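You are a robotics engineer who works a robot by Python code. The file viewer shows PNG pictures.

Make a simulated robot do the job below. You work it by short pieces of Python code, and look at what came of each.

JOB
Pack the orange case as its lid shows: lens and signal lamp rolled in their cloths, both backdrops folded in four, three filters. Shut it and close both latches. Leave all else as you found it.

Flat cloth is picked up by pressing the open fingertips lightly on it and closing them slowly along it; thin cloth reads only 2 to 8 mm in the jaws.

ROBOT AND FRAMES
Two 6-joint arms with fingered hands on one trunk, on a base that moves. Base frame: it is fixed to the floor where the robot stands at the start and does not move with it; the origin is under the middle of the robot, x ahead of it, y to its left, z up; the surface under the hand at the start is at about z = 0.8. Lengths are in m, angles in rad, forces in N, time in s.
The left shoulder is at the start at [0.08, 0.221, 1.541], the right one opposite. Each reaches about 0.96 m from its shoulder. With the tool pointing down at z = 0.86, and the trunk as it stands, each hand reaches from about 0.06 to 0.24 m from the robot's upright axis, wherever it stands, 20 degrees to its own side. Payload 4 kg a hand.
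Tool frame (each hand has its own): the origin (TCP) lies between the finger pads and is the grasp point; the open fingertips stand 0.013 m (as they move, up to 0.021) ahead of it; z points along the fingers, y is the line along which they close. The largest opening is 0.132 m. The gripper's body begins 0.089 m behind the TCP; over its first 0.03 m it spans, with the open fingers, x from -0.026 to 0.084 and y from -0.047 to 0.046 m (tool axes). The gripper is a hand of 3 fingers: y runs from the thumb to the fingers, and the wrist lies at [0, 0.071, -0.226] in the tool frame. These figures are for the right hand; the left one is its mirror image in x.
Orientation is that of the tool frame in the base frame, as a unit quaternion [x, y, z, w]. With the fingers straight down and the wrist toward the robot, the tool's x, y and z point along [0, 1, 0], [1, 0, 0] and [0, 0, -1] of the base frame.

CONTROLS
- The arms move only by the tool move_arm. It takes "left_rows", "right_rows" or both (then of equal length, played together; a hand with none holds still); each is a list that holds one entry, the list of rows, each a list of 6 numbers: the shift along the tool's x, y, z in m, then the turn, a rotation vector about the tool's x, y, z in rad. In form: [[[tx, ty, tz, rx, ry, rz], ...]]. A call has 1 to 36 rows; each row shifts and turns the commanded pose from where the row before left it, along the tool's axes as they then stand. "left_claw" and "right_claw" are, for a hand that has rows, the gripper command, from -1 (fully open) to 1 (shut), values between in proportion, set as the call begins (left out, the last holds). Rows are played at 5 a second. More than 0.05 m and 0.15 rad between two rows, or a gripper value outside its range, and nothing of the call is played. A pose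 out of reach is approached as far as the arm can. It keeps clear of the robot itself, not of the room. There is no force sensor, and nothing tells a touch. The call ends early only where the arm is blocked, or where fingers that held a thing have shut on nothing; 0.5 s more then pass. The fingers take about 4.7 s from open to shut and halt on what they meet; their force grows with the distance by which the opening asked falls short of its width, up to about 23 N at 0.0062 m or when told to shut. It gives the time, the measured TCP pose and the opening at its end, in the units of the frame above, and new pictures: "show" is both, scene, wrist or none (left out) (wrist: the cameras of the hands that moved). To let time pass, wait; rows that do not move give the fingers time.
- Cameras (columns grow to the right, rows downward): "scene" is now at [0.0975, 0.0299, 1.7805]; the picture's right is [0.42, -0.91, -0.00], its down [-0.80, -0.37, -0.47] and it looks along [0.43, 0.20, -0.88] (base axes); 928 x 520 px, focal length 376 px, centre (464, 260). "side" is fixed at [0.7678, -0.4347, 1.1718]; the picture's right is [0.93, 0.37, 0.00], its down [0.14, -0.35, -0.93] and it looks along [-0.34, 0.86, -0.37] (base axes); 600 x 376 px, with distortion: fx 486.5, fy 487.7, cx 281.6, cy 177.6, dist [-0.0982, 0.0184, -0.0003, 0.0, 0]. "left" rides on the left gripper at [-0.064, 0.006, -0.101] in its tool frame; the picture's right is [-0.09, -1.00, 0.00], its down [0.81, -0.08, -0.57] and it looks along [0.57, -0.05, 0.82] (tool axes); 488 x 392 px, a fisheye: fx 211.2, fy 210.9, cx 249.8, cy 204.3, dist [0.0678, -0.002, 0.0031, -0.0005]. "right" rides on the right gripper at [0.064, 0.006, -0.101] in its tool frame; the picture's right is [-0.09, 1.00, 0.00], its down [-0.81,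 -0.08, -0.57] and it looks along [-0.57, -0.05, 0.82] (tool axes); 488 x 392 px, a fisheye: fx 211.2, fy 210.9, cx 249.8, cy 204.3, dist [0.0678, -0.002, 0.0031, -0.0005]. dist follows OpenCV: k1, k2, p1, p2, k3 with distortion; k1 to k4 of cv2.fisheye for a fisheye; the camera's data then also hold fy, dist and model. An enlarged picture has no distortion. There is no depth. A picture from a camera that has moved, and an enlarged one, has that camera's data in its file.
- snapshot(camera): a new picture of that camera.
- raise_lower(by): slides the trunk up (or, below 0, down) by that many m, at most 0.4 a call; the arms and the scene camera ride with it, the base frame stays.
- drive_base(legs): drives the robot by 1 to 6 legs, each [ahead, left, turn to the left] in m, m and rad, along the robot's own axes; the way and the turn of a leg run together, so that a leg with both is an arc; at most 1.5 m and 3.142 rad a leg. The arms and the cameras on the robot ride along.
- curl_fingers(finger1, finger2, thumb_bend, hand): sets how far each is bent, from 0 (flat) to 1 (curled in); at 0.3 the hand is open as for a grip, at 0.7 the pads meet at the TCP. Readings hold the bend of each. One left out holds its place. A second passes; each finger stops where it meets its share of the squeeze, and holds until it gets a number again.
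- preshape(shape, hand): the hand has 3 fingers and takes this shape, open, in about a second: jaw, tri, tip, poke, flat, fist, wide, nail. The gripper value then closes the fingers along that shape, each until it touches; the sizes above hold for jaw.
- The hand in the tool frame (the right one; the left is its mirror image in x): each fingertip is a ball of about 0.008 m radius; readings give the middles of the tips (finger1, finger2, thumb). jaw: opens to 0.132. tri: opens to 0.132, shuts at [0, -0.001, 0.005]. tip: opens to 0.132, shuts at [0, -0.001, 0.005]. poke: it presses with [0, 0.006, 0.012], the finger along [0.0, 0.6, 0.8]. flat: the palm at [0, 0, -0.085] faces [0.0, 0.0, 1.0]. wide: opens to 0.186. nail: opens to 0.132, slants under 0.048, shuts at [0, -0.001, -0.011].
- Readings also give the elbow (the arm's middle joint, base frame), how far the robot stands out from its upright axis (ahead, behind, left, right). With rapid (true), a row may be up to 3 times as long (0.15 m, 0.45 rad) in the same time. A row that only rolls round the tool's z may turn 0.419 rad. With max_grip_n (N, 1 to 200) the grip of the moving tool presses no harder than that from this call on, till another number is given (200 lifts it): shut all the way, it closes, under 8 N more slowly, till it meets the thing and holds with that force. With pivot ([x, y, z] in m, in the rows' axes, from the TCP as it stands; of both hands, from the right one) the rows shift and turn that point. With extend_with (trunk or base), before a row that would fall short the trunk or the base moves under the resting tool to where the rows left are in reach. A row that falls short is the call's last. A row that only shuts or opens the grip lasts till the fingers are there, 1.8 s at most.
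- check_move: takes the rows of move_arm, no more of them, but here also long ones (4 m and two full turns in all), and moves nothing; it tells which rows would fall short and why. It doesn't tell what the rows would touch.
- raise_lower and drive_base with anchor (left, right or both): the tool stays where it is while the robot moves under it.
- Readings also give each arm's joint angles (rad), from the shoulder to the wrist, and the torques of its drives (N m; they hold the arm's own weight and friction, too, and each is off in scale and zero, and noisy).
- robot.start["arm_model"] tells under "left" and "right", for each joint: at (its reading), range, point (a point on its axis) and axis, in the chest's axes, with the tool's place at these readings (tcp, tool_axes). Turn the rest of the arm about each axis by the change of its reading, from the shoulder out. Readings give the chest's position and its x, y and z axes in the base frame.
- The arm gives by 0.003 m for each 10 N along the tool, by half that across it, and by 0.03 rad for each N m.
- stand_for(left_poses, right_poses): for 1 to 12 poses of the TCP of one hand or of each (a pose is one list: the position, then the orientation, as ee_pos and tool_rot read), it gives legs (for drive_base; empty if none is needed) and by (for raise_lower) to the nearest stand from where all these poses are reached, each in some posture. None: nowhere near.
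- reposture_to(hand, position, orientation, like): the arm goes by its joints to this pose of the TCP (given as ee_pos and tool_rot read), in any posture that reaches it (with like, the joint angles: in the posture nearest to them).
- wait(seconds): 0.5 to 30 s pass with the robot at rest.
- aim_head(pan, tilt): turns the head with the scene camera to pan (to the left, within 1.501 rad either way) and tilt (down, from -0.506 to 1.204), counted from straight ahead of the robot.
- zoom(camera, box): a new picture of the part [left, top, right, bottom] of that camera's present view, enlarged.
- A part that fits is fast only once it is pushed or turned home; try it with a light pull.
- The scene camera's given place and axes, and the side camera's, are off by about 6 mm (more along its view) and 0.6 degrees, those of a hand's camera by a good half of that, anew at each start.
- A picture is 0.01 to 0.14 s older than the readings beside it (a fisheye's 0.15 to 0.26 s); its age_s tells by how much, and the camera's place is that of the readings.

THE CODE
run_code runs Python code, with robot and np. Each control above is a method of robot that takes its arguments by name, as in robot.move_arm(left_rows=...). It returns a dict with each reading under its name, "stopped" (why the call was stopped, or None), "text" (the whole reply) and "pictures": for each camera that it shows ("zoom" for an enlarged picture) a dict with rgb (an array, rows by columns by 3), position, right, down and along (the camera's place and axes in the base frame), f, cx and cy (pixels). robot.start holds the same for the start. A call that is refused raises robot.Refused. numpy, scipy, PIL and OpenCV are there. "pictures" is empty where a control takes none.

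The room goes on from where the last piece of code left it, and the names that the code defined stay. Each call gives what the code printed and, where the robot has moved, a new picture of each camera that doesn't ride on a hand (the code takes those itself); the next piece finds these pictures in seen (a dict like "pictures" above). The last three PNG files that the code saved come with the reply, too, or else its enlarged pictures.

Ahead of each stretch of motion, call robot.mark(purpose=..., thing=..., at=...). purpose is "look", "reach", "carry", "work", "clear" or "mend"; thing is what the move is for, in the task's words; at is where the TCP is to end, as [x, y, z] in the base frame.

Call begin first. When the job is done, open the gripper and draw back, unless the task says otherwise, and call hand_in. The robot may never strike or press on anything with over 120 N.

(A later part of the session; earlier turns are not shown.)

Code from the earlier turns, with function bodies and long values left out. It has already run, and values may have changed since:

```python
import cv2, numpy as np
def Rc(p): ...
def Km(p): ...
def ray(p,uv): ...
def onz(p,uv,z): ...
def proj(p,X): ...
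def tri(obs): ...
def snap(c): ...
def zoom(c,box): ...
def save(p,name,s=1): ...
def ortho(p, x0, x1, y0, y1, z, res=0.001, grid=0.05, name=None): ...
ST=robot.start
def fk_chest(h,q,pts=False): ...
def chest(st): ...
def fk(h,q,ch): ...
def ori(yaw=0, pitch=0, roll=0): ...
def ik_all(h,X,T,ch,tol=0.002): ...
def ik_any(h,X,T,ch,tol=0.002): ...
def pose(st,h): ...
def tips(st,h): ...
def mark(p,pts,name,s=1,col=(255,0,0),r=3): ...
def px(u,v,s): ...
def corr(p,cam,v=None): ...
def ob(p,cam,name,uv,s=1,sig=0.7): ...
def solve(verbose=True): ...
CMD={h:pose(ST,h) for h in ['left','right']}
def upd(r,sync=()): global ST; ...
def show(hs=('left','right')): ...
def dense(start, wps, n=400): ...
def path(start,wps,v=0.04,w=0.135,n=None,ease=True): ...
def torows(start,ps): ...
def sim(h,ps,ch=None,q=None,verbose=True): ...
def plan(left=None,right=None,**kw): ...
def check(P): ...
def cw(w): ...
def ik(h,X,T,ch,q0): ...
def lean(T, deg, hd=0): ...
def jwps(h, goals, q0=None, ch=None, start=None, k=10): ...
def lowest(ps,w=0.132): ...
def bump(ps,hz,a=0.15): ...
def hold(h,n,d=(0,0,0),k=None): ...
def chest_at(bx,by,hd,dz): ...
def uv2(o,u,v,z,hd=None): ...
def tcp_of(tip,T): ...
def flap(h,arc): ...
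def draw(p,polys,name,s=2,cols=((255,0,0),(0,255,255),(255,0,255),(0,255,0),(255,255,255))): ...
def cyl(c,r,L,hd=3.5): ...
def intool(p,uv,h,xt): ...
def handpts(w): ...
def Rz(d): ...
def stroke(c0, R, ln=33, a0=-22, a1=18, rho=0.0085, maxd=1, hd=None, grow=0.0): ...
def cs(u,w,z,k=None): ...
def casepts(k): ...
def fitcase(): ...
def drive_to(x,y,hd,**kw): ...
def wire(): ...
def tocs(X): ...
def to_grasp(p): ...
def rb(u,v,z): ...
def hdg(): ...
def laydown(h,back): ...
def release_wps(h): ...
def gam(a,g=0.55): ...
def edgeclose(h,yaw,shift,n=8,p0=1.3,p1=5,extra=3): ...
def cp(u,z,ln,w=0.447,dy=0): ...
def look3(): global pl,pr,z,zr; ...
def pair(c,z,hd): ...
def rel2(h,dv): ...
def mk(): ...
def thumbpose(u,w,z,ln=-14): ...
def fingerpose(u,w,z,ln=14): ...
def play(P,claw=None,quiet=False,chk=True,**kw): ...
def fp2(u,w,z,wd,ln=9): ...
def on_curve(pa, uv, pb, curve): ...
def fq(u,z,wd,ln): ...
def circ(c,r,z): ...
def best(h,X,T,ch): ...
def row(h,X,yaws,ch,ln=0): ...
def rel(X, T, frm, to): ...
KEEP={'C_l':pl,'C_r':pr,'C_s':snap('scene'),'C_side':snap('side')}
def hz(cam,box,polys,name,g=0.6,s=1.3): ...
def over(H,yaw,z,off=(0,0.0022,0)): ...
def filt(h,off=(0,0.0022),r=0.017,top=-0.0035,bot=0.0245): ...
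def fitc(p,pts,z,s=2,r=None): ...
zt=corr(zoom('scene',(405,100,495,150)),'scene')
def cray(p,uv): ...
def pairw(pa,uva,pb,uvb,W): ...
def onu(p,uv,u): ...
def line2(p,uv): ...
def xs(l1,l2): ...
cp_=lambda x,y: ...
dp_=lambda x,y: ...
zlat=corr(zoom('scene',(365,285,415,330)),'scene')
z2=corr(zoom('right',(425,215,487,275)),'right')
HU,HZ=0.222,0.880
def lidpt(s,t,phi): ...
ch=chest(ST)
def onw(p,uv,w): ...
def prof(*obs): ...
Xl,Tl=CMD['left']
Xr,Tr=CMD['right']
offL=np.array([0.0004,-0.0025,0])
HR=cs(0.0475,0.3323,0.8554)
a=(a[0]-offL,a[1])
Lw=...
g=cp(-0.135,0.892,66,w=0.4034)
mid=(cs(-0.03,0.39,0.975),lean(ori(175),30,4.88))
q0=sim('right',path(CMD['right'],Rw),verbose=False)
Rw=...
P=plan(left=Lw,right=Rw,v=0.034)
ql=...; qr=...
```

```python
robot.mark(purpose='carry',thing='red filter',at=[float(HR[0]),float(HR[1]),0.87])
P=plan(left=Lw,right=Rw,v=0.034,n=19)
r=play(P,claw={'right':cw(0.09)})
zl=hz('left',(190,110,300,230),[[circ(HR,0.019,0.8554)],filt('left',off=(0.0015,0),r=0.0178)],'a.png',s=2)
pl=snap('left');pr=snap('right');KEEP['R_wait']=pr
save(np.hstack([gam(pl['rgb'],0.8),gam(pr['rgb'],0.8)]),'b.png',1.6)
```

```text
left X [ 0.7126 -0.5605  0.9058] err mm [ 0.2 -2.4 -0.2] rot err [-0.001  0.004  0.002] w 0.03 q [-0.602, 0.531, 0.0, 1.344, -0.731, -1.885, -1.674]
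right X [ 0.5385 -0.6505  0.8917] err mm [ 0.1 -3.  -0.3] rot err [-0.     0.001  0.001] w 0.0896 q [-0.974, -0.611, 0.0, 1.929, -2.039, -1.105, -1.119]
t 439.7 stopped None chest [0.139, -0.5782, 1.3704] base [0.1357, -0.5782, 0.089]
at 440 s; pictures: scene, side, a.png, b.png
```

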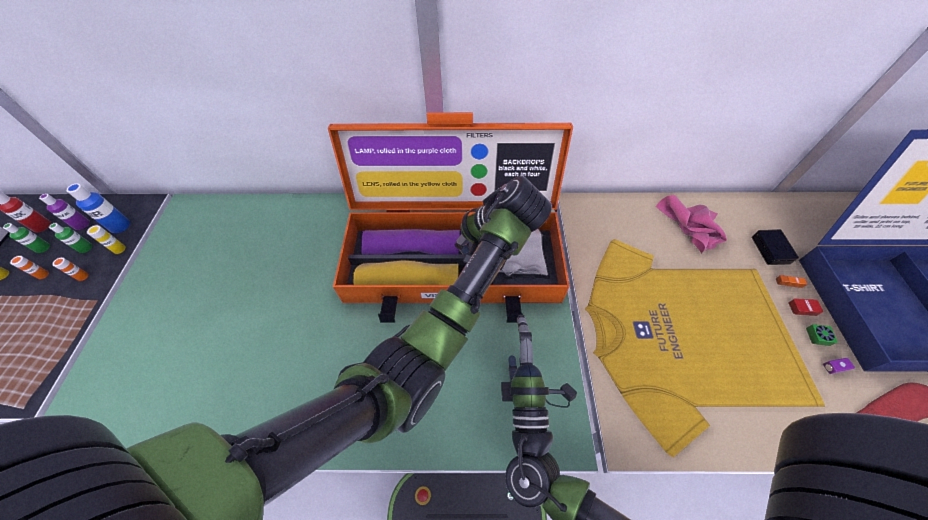

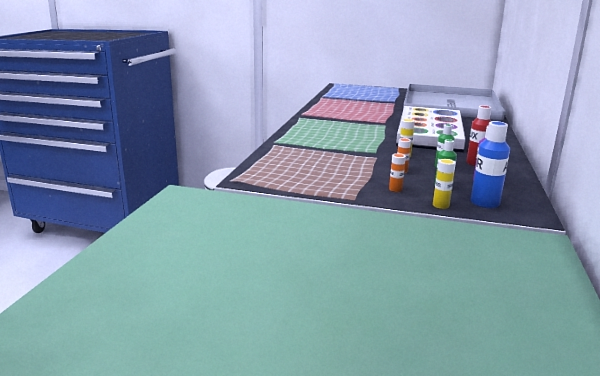

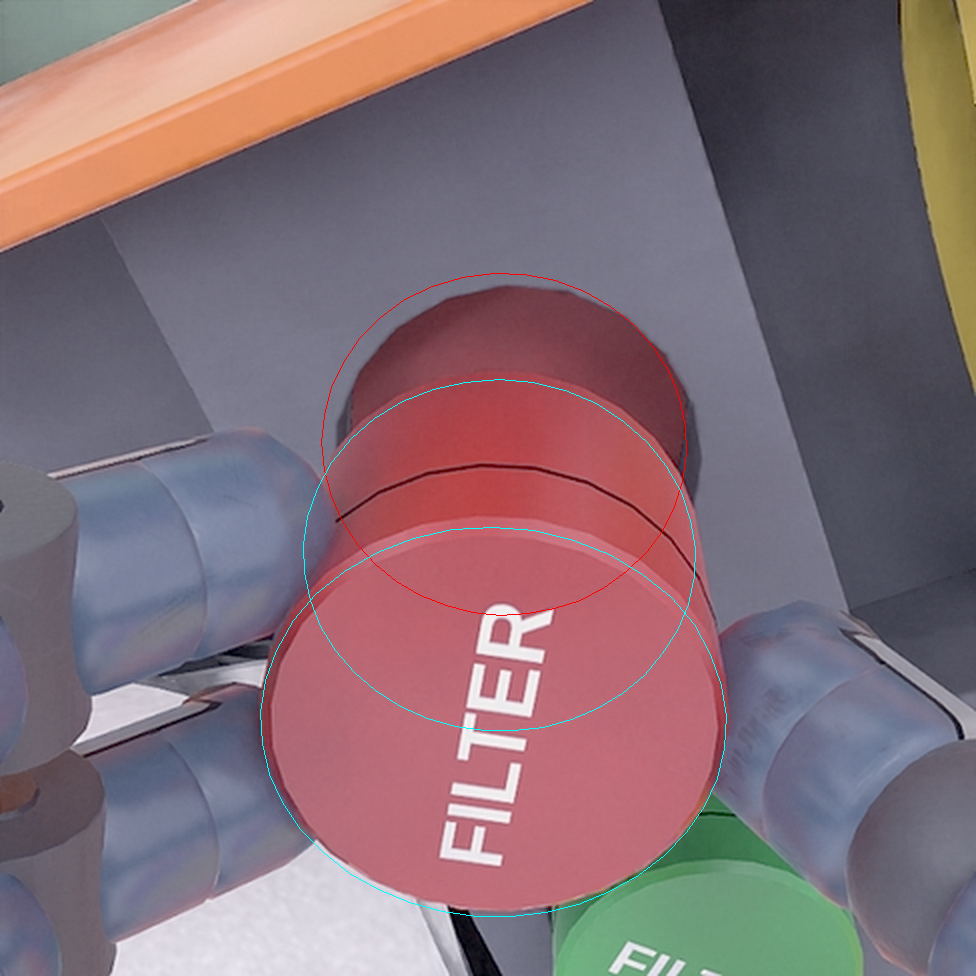

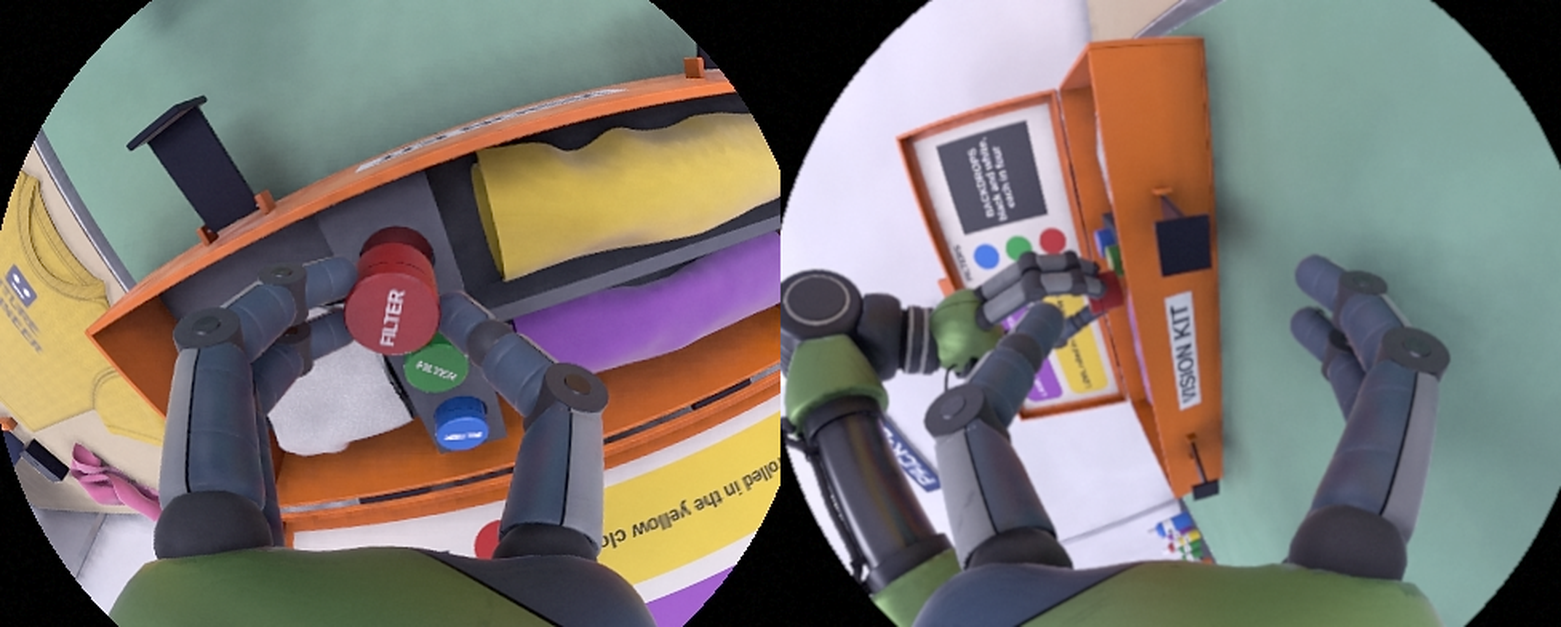

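```python
X,T=pose(ST,'left')
fb=[(330,460),(370,418),(420,387),(465,374),(500,371),(560,381),(610,405),(655,443),(682,478)]
ft=[(263,710),(272,775),(315,842),(375,886),(440,906),(500,910),(570,901),(640,870),(700,805),(724,740)]
hr=[(338,430),(352,382),(385,332),(425,305),(465,291),(512,286),(565,294),(620,319),(670,362),(694,410),(702,465)]
a1=fitc(zl,fb,X[2]-0.0256);a2=fitc(zl,hr,0.8554);a3=fitc(zl,ft,X[2]+0.0016);print(X,a1,a2,a3)
d=np.r_[a2[0][:2]-(a1[0][:2]+a3[0][:2])/2,0];print(d)
assert np.linalg.norm(d)<0.004
Xc,Tc=CMD['left']
zs=[0.901,0.893,0.887,0.882,0.878,0.8745,0.872,0.8705]
P={'left':[(np.array([Xc[0],Xc[1],zz])+d*min(1,(i+1)/2),Tc) for i,zz in enumerate(zs)]}
r=play(P)
zl=hz('left',(190,110,300,230),[[circ(HR,0.019,0.8554)]],'a.png',s=1.5)
```

```text
[ 0.7126 -0.5605  0.9058] (array([ 0.7138, -0.5609,  0.0179]), np.float64(0.00015197330886554394)) (array([ 0.7159, -0.5603,  0.0192]), np.float64(0.00034147459011578396)) (array([ 0.7147, -0.5614,  0.018 ]), np.float64(0.00021347117253685613))
[0.0016 0.0009 0.    ]
left X [ 0.7141 -0.5598  0.8705] err mm [ 0.1 -2.6  0. ] rot err [ 0.002 -0.002  0.002] w 0.03 q [-0.6, 0.517, 0.0, 1.264, -0.717, -1.81, -1.607]
t 441.6 stopped None chest [0.1389, -0.5783, 1.3704] base [0.1357, -0.5782, 0.089]
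at 442 s; pictures: scene, side, a.png
```

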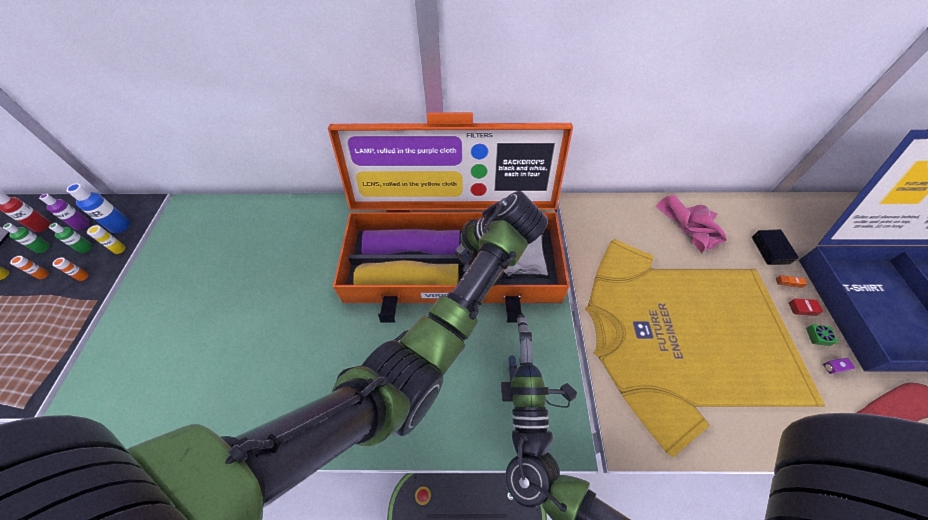

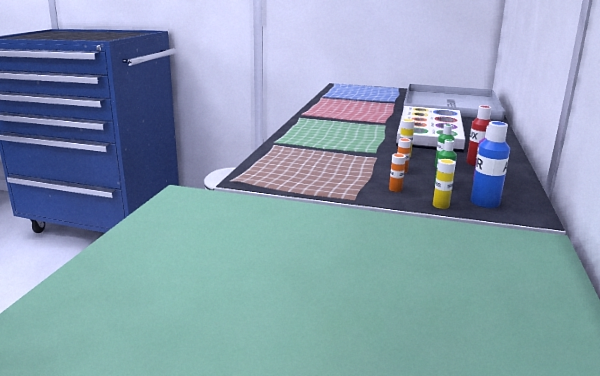

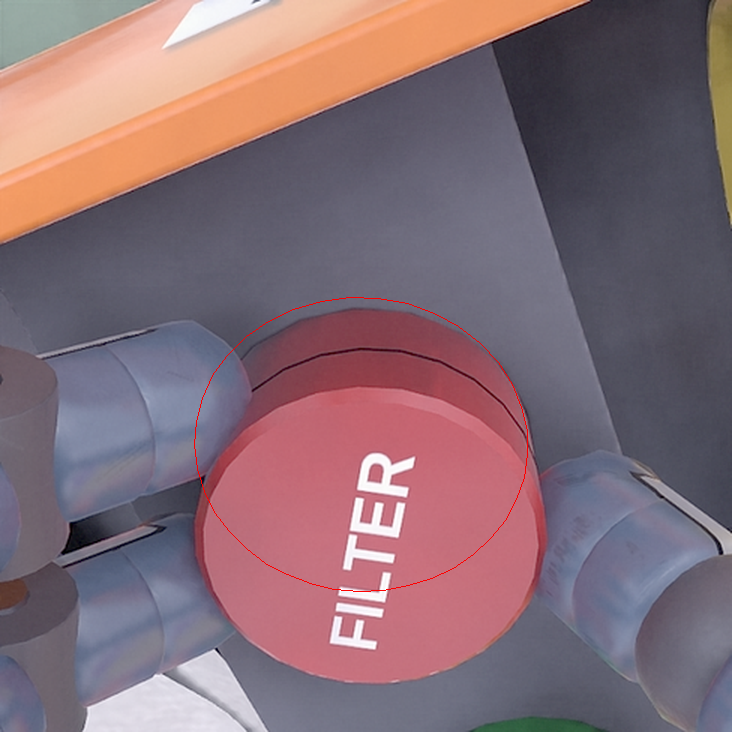

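```python
Xc,Tc=CMD['left'];offL=np.array([0.0002,-0.0026,0])
def lidpose(phi,ln,s,t,w=0.245):
    # pose whose midpoint between the tips lies at (s,t) of the lid
    u,z_=lidpt(s,t,phi);X,T=cp(u,z_,ln,w=w);return (X-T@[0,0,0.0045]-offL,T)
pre=lidpose(102,12,0.278,0.0167);print(tocs(pre[0]))
P={'left':hold('left',3,(0,0,-0.0008),k=1)}
W=[(Xc+[0,0,0.025],Tc),(Xc+[0.004,0.002,0.06],ori(243)),(cs(0.11,0.30,1.05),lean(ori(215),6,4.88)),(cs(0.20,0.26,1.145),lean(ori(192),11,4.88)),(cs(0.255,0.245,1.163),pre[1]),pre]
P['left']+=path(P['left'][-1],W,v=0.036)
check(P)
print(np.array([tocs(x) for x,t in P['left']]).round(3))
```

```text
[0.2952 0.2424 1.1529]
left 17 rows; max err 0.0000 at 14 
 qmin [-0.59  0.52  0.    1.09 -0.74 -1.86 -2.92] qmax [-0.25  1.03  0.    1.62 -0.21 -1.24 -1.61] 
 qend [-0.25  1.03  0.    1.09 -0.21 -1.24 -2.92] lowest elbow [ 0.39 -0.46  1.06]
every row is in reach
left fingertips at the last pose, as now bent (base frame): [[0.932, -0.443, 1.144], [0.934, -0.467, 1.144], [0.977, -0.452, 1.154]]
[[0.048 0.328 0.87 ]
 [0.048 0.328 0.87 ]
 [0.048 0.328 0.87 ]
 [0.048 0.328 0.887]
 [0.05  0.327 0.92 ]
 [0.057 0.324 0.953]
 [0.07  0.319 0.984]
 [0.086 0.311 1.012]
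 [0.103 0.303 1.04 ]
 [0.122 0.295 1.067]
 [0.141 0.285 1.093]
 [0.163 0.275 1.117]
 [0.187 0.265 1.137]
 [0.215 0.255 1.153]
 [0.246 0.246 1.162]
 [0.28  0.243 1.159]
 [0.295 0.242 1.153]]
at 442 s; pictures: scene, side
```

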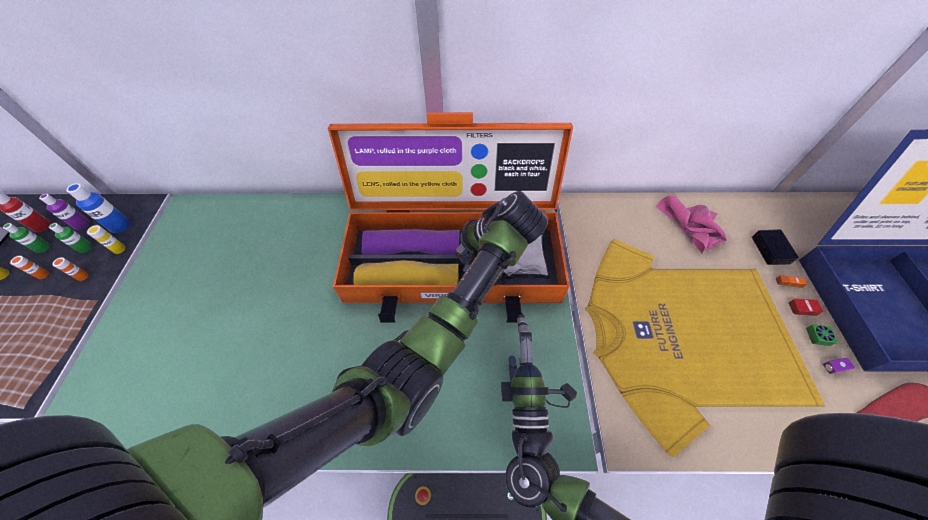

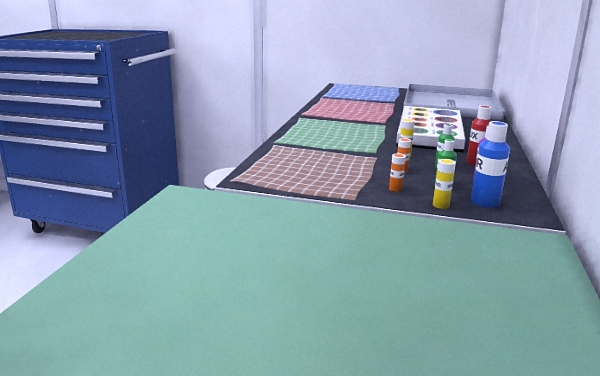

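```python
pre=lidpose(102,12,0.276,0.010)
W[-1]=pre
P={'left':hold('left',3,(0,0,-0.0008),k=1)};P['left']+=path(P['left'][-1],W,v=0.035)
robot.mark(purpose='reach',thing='lid of the orange case (after letting go of the red filter)',at=[float(v) for v in pre[0]])
r=play(P,claw={'left':cw(0.043)})
def tabbox(phi):
    out=[]
    for w in (0.2135,0.3135):
        out.append(np.array([cs(*np.insert(lidpt(s,t,phi),1,w)) for s,t in ((0.223,0.014),(0.247,0.014),(0.247,0.0195),(0.223,0.0195),(0.223,0.014))]))
    for s,t in ((0.247,0.014),(0.247,0.0195),(0.223,0),(0.223,0.0204)):
        out.append(np.array([cs(*np.insert(lidpt(s,t,phi),1,w)) for w in (np.linspace(0.2135,0.3135,8) if s>0.23 else np.linspace(0.15,0.529,20))]))
    return out
zl=hz('left',(180,80,340,260),[tabbox(102)],'a.png',s=2,g=0.9)
save(gam(snap('left')['rgb'],0.8),'b.png',2)
zc=zoom('scene',(330,205,580,330));save(gam(zc['rgb'],0.8),'c.png',1.5)
```

```text
left X [ 0.9461 -0.4536  1.1533] err mm [-0.3 -2.5  1. ] rot err [ 0.005  0.003 -0.001] w 0.0432 q [-0.267, 1.004, 0.0, 1.161, -0.218, -1.281, -2.918]
t 446.5 stopped None chest [0.1396, -0.5778, 1.3704] base [0.1357, -0.5782, 0.089]
at 446 s; pictures: scene, side, a.png, b.png, c.png
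```

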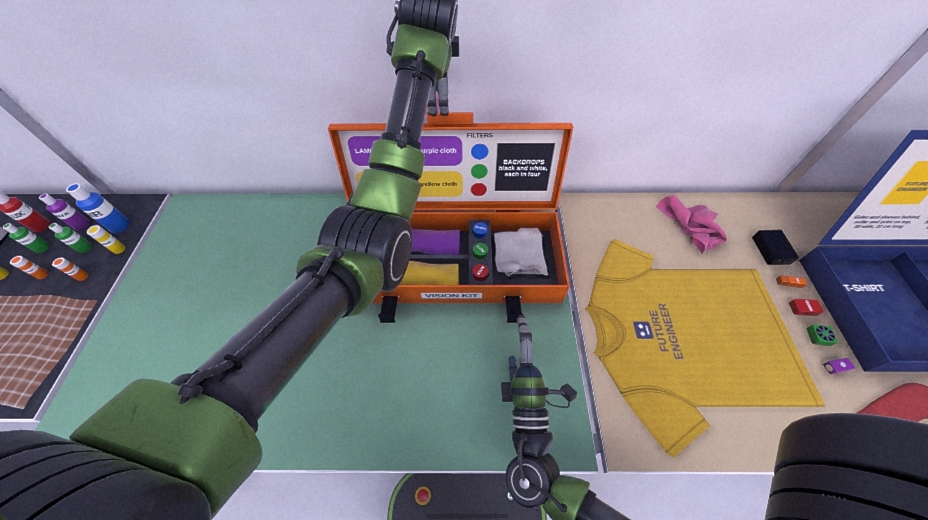

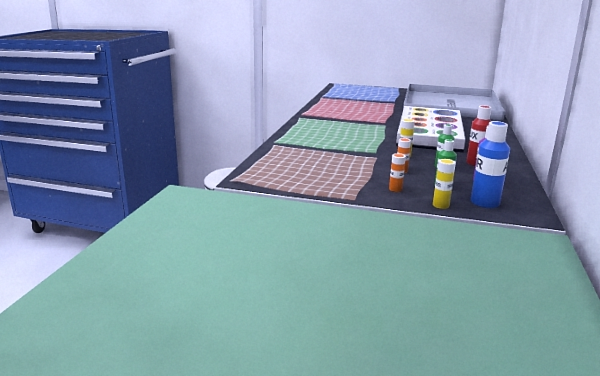

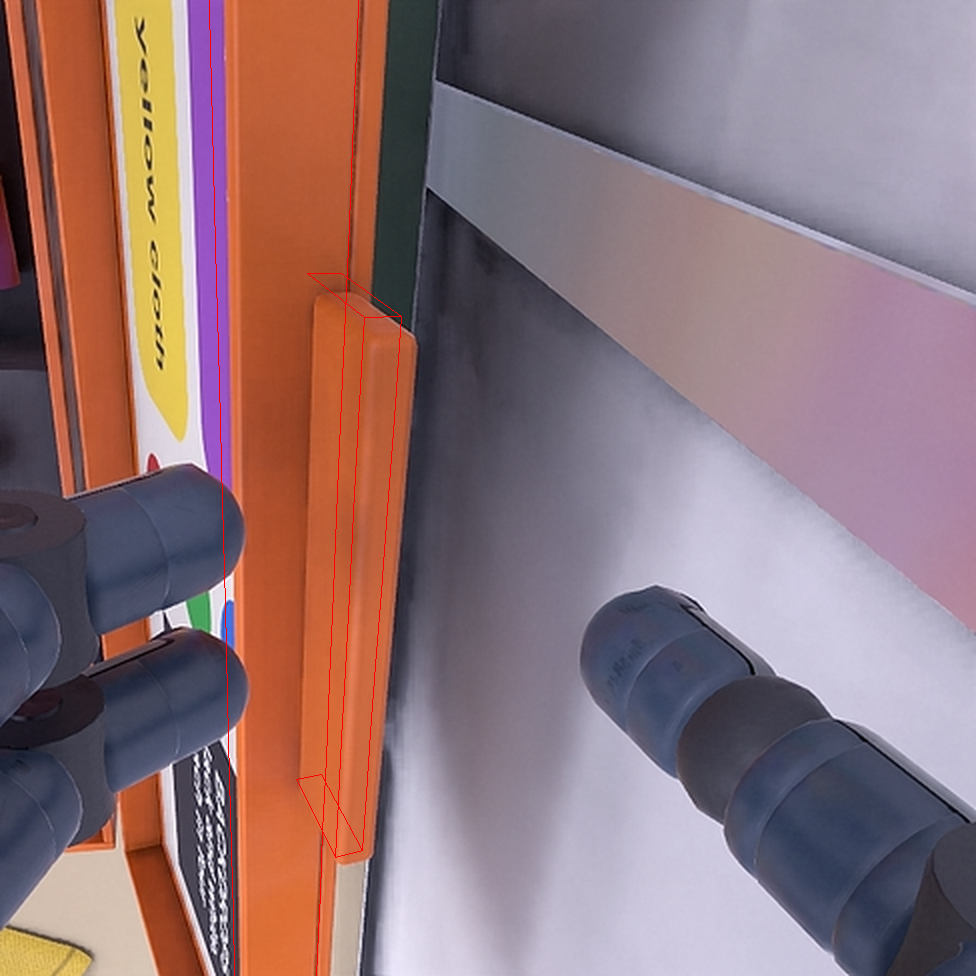

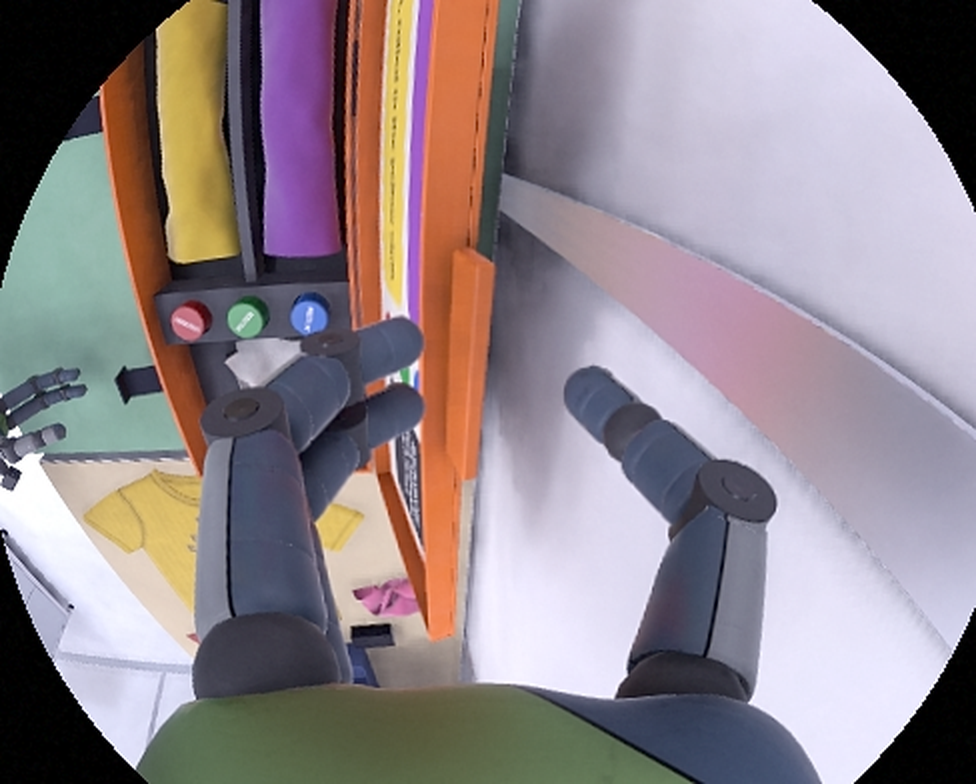

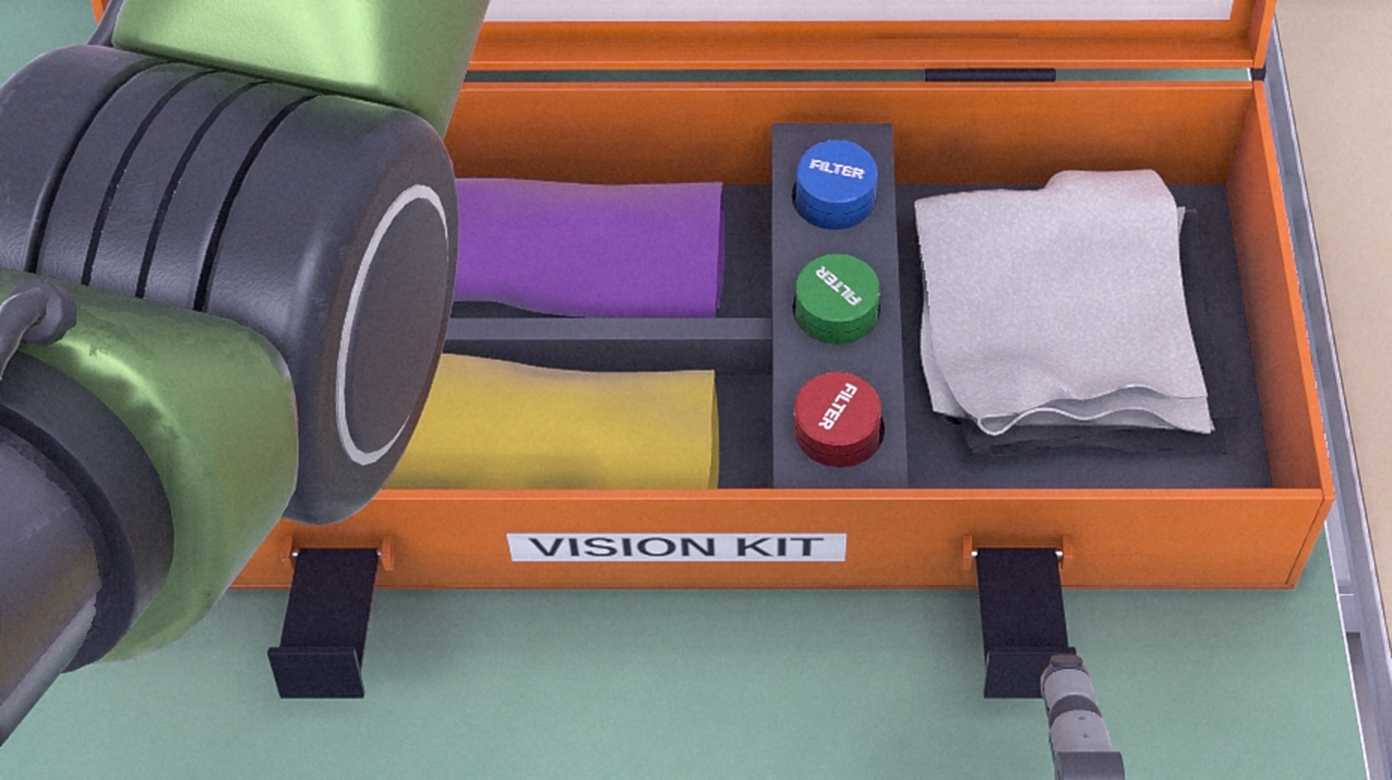

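```python
def tolid(X,phi=102):
    u,w,z_=tocs(X);a=np.radians(phi);d=np.array([u-HU,z_-HZ]);return np.array([d@[-np.cos(a),np.sin(a)],d@[np.sin(a),np.cos(a)],w])
def tri2(obs):
    A=np.zeros((3,3));b=np.zeros(3)
    for p,uv in obs:
        o,d=ray(p,uv);M=np.eye(3)-np.outer(d,d);A+=M;b+=M@o
    X=np.linalg.solve(A,b);return X,[float(np.linalg.norm(np.cross(X-ray(p,uv)[0],ray(p,uv)[1])).round(4)) for p,uv in obs]
for n,(a,b) in dict(baseL=((315,297),(362,384)),ftopL=((372,337),(349,216)),btopL=((418,335),(351,196)),ftopR=((340,864),(1072,215)),btopR=((369,859),(1070,194)),baseR=((300,785),(1068,383))).items():
    X,e=tri2([(zl,px(*a,2)),(zt,px(*b,1.5))]);print(n,tolid(X).round(4),e)
for n,(a,b) in dict(rim=((232,300),(1100,425)),back=((373,270),(1100,358))).items():
    u,z_=prof((zl,px(*a,2)),(zt,px(*b,1.5)));print(n,tolid(cs(u,0.2,z_)).round(4))
tp=tips(ST,'left');print((proj(zl,tp)+0.5)*2);print([tolid(t).round(4) for t in tp])
X,T=pose(ST,'left');a_=np.linspace(0,2*np.pi,30)
def ball(c,p,r=0.008):
    v=c-p['position'];v/=np.linalg.norm(v);e1=np.cross(v,[0,0,1]);e1/=np.linalg.norm(e1);e2=np.cross(v,e1);return c+r*(np.outer(np.cos(a_),e1)+np.outer(np.sin(a_),e2))
draw(zl,[[ball(c,zl) for c in tp]],'a.png',s=2)
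```

```text
baseL [0.2234 0.0147 0.2155] [0.0014, 0.0014]
ftopL [0.2472 0.0148 0.215 ] [0.0011, 0.0011]
btopL [0.2472 0.0216 0.2149] [0.0012, 0.0012]
ftopR [0.2474 0.0145 0.3142] [0.0008, 0.0008]
btopR [0.248  0.0201 0.3141] [0.0009, 0.0009]
baseR [0.2233 0.0144 0.314 ] [0.0007, 0.0007]
rim [0.2221 0.0025 0.2   ]
back [0.2214 0.0253 0.2   ]
[[160.2545 526.2783]
 [178.6161 689.4923]
 [640.1418 656.6845]]
[array([ 0.2628, -0.0176,  0.2333]), array([ 0.2647, -0.0169,  0.2565]), array([0.29  , 0.0377, 0.2451])]
at 446 s; pictures: a.png
```

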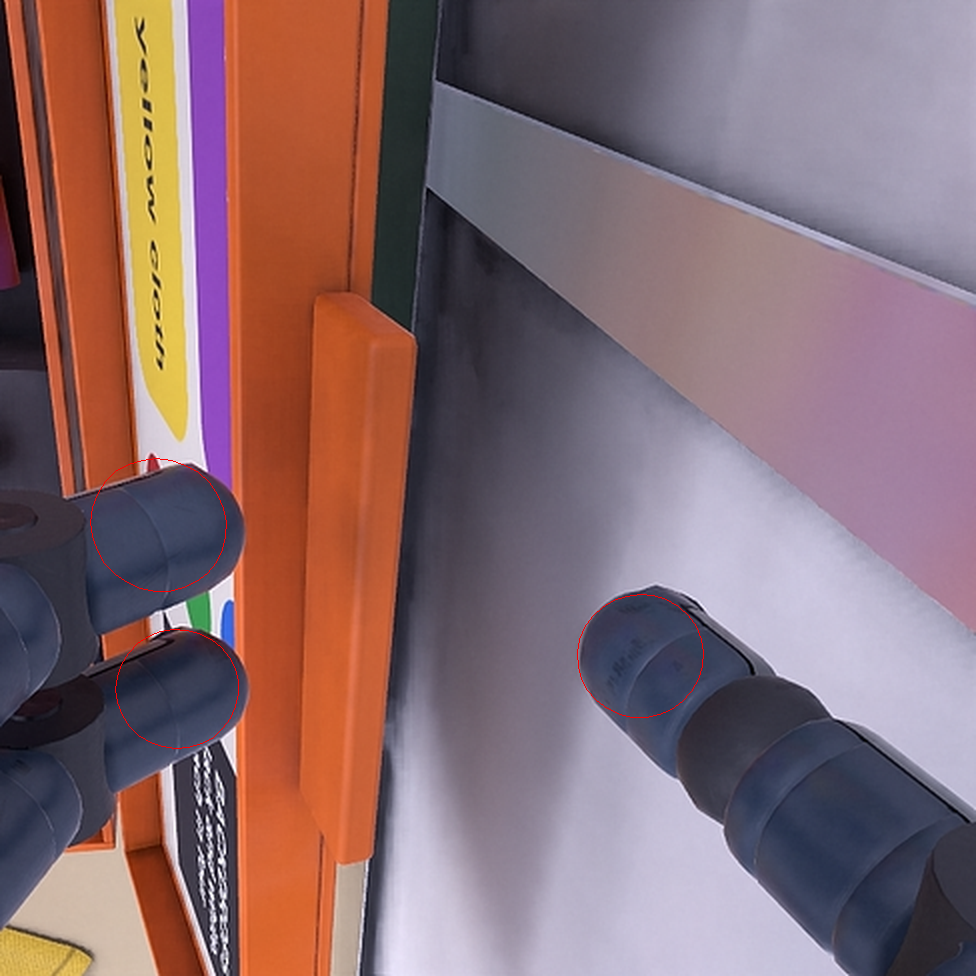

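```python
g0=lidpose(102,6,0.2385,0.0167)
P=plan(left=[lidpose(102,9,0.258,0.0155),g0],n=4,ease=False)
P['left']+=[g0]*2
robot.mark(purpose='reach',thing='tab of the lid',at=[float(v) for v in g0[0]])
r=play(P,claw={'left':cw(0.0125)},max_grip_n=10)
tp=tips(ST,'left');print([tolid(t).round(4) for t in tp])
zl=hz('left',(180,80,340,260),[tabbox(102)],'a.png',s=2,g=0.9)
```

```text
left X [ 0.946  -0.4536  1.1142] err mm [ 0.4 -2.5 -0.1] rot err [ 0.004  0.    -0.001] w 0.0132 q [-0.258, 1.028, 0.0, 1.021, -0.192, -1.264, -2.908]
t 448.2 stopped None chest [0.1398, -0.5778, 1.3704] base [0.1357, -0.5782, 0.089]
[array([0.2337, 0.0035, 0.2325]), array([0.2332, 0.0039, 0.2567]), array([0.2437, 0.0308, 0.2448])]
at 448 s; pictures: scene, side, a.png
```

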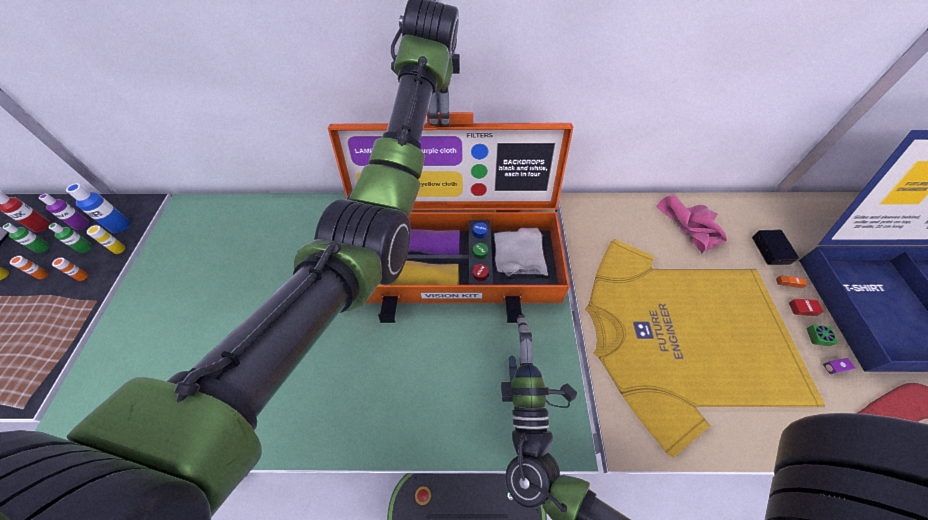

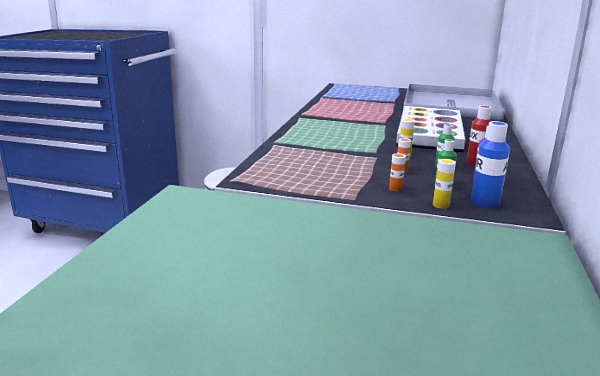

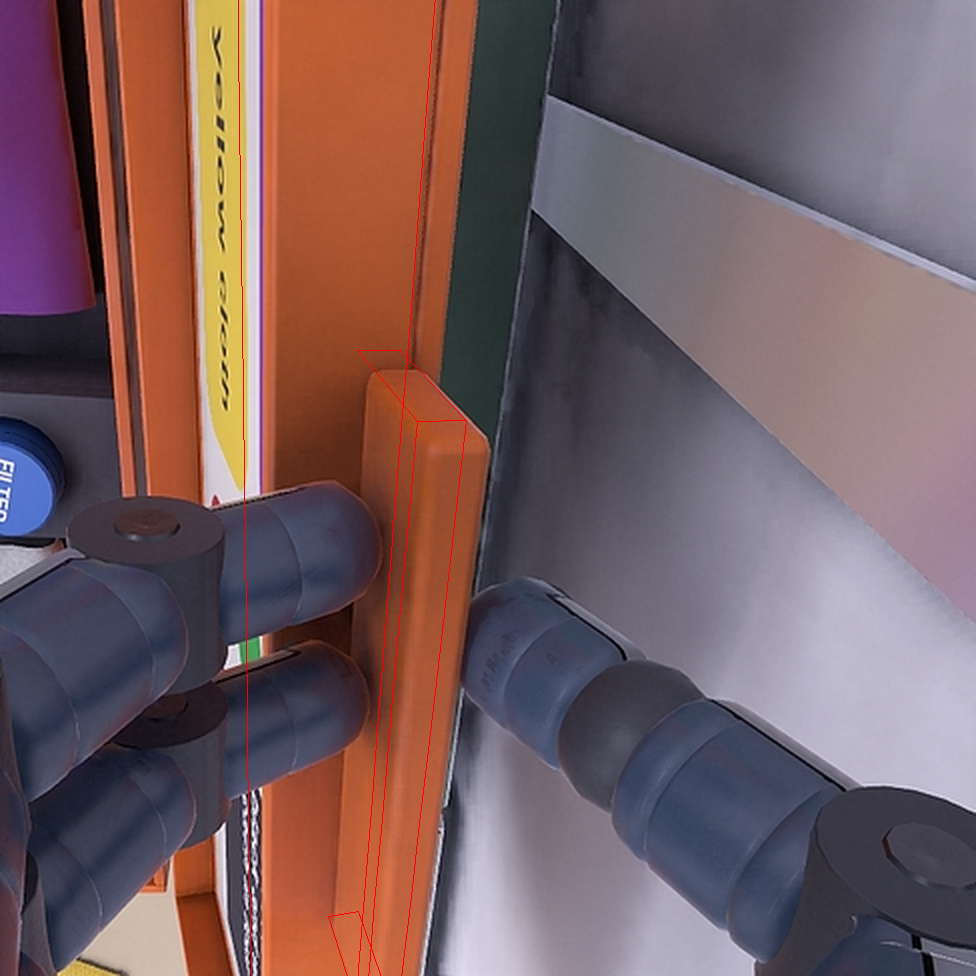

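```python
def arc(phi):
    f=(102-phi)/102
    return lidpose(phi,6+60*f**1.15 if f>0 else 6,0.2385-0.0015*f,0.0167)
phis=[100,96,91,86,81,76,71,66,61,57]
rest=[52,47,42,37,32,27,22,17,13,9.5,6.5,4]
P={'left':[arc(p) for p in phis+rest]};check(P)
robot.mark(purpose='work',thing='lid of the orange case',at=[float(v) for v in arc(0)[0]])
r=play({'left':[arc(p) for p in phis]})
tp=tips(ST,'left');print([tolid(t,57).round(4) for t in tp])
zl=hz('left',(180,80,340,260),[tabbox(57)],'a.png',s=1.6,g=0.9)
```

```text
left 22 rows; max err 0.0000 at 20 
 qmin [-0.68 -0.32  0.    1.06 -1.96 -1.39 -2.92] qmax [-0.25  1.01  0.    2.21 -0.19 -0.64 -1.25] 
 qend [-0.68 -0.32  0.    1.86 -1.96 -0.73 -1.25] lowest elbow [ 0.19 -0.35  0.99]
every row is in reach
left fingertips at the last pose, as now bent (base frame): [[0.639, -0.468, 0.901], [0.641, -0.492, 0.901], [0.652, -0.479, 0.927]]
left X [ 0.7631 -0.4688  1.0932] err mm [-0.  -2.1  0.7] rot err [ 0.003  0.003 -0.001] w 0.0136 q [-0.415, 0.33, 0.0, 2.075, -0.403, -1.251, -2.857]
t 450.8 stopped None chest [0.1386, -0.5778, 1.3704] base [0.1357, -0.5782, 0.089]
[array([0.2391, 0.0028, 0.2321]), array([0.2385, 0.0029, 0.2563]), array([0.2383, 0.0319, 0.2444])]
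at 451 s; pictures: scene, side, a.png
```

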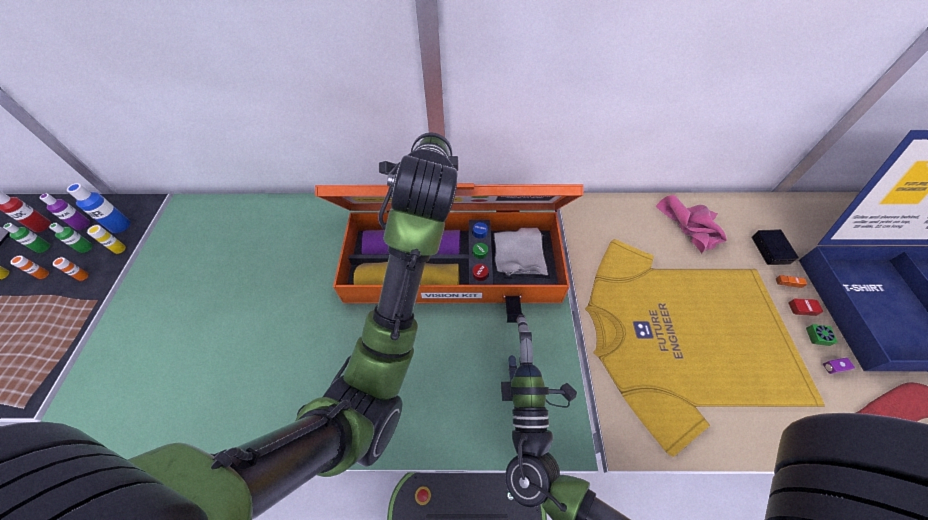

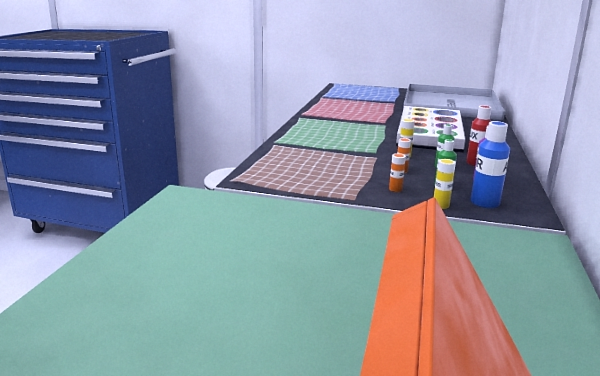

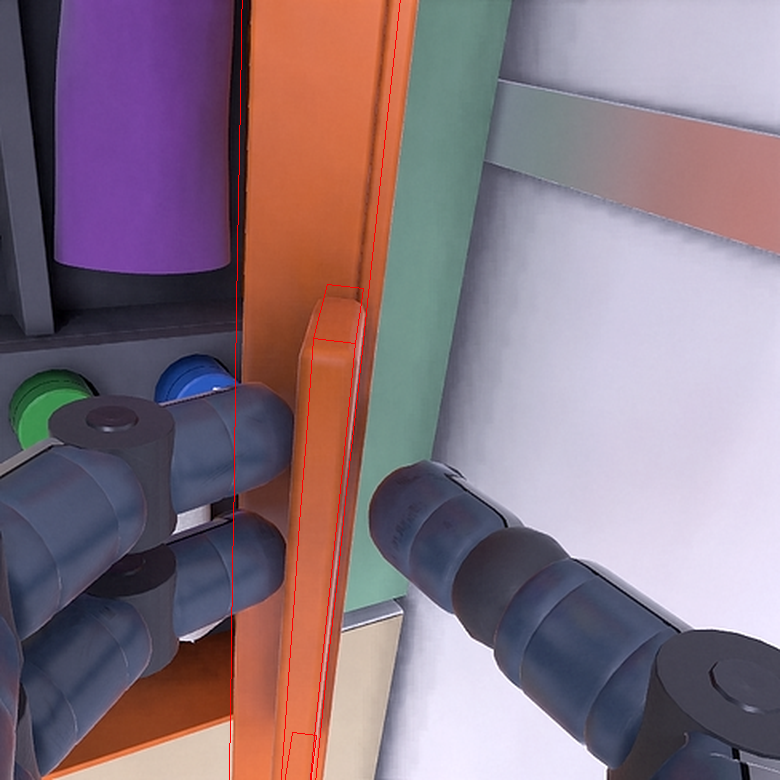

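```python
rest=[55,51,46,41,36,31,26,21,16.5,12.5,9,6,3.5,1.5,0]
r=play({'left':[arc(p) for p in rest]})
tp=tips(ST,'left');print([tolid(t,0).round(4) for t in tp])
zl=hz('left',(180,80,340,260),[tabbox(0)],'a.png',s=1.6,g=0.9)
pl=snap('left');pr=snap('right')
save(np.hstack([gam(pl['rgb'],0.8),gam(pr['rgb'],0.8)]),'b.png',1.6)
zr=hz('right',(170,90,310,230),[tabbox(0)],'c.png',s=1.8,g=0.7)
```

```text
left X [ 0.64   -0.4795  0.8991] err mm [-0.2 -2.3  0.6] rot err [ 0.004  0.001 -0.   ] w 0.0128 q [-0.71, -0.312, 0.0, 1.773, -2.087, -0.799, -1.122]
t 454.4 stopped None chest [0.1377, -0.5774, 1.3704] base [0.1357, -0.5782, 0.089]
[array([0.2428, 0.0042, 0.2323]), array([0.2422, 0.0041, 0.2565]), array([0.2319, 0.0312, 0.2446])]
at 454 s; pictures: scene, side, a.png, b.png, c.png
```

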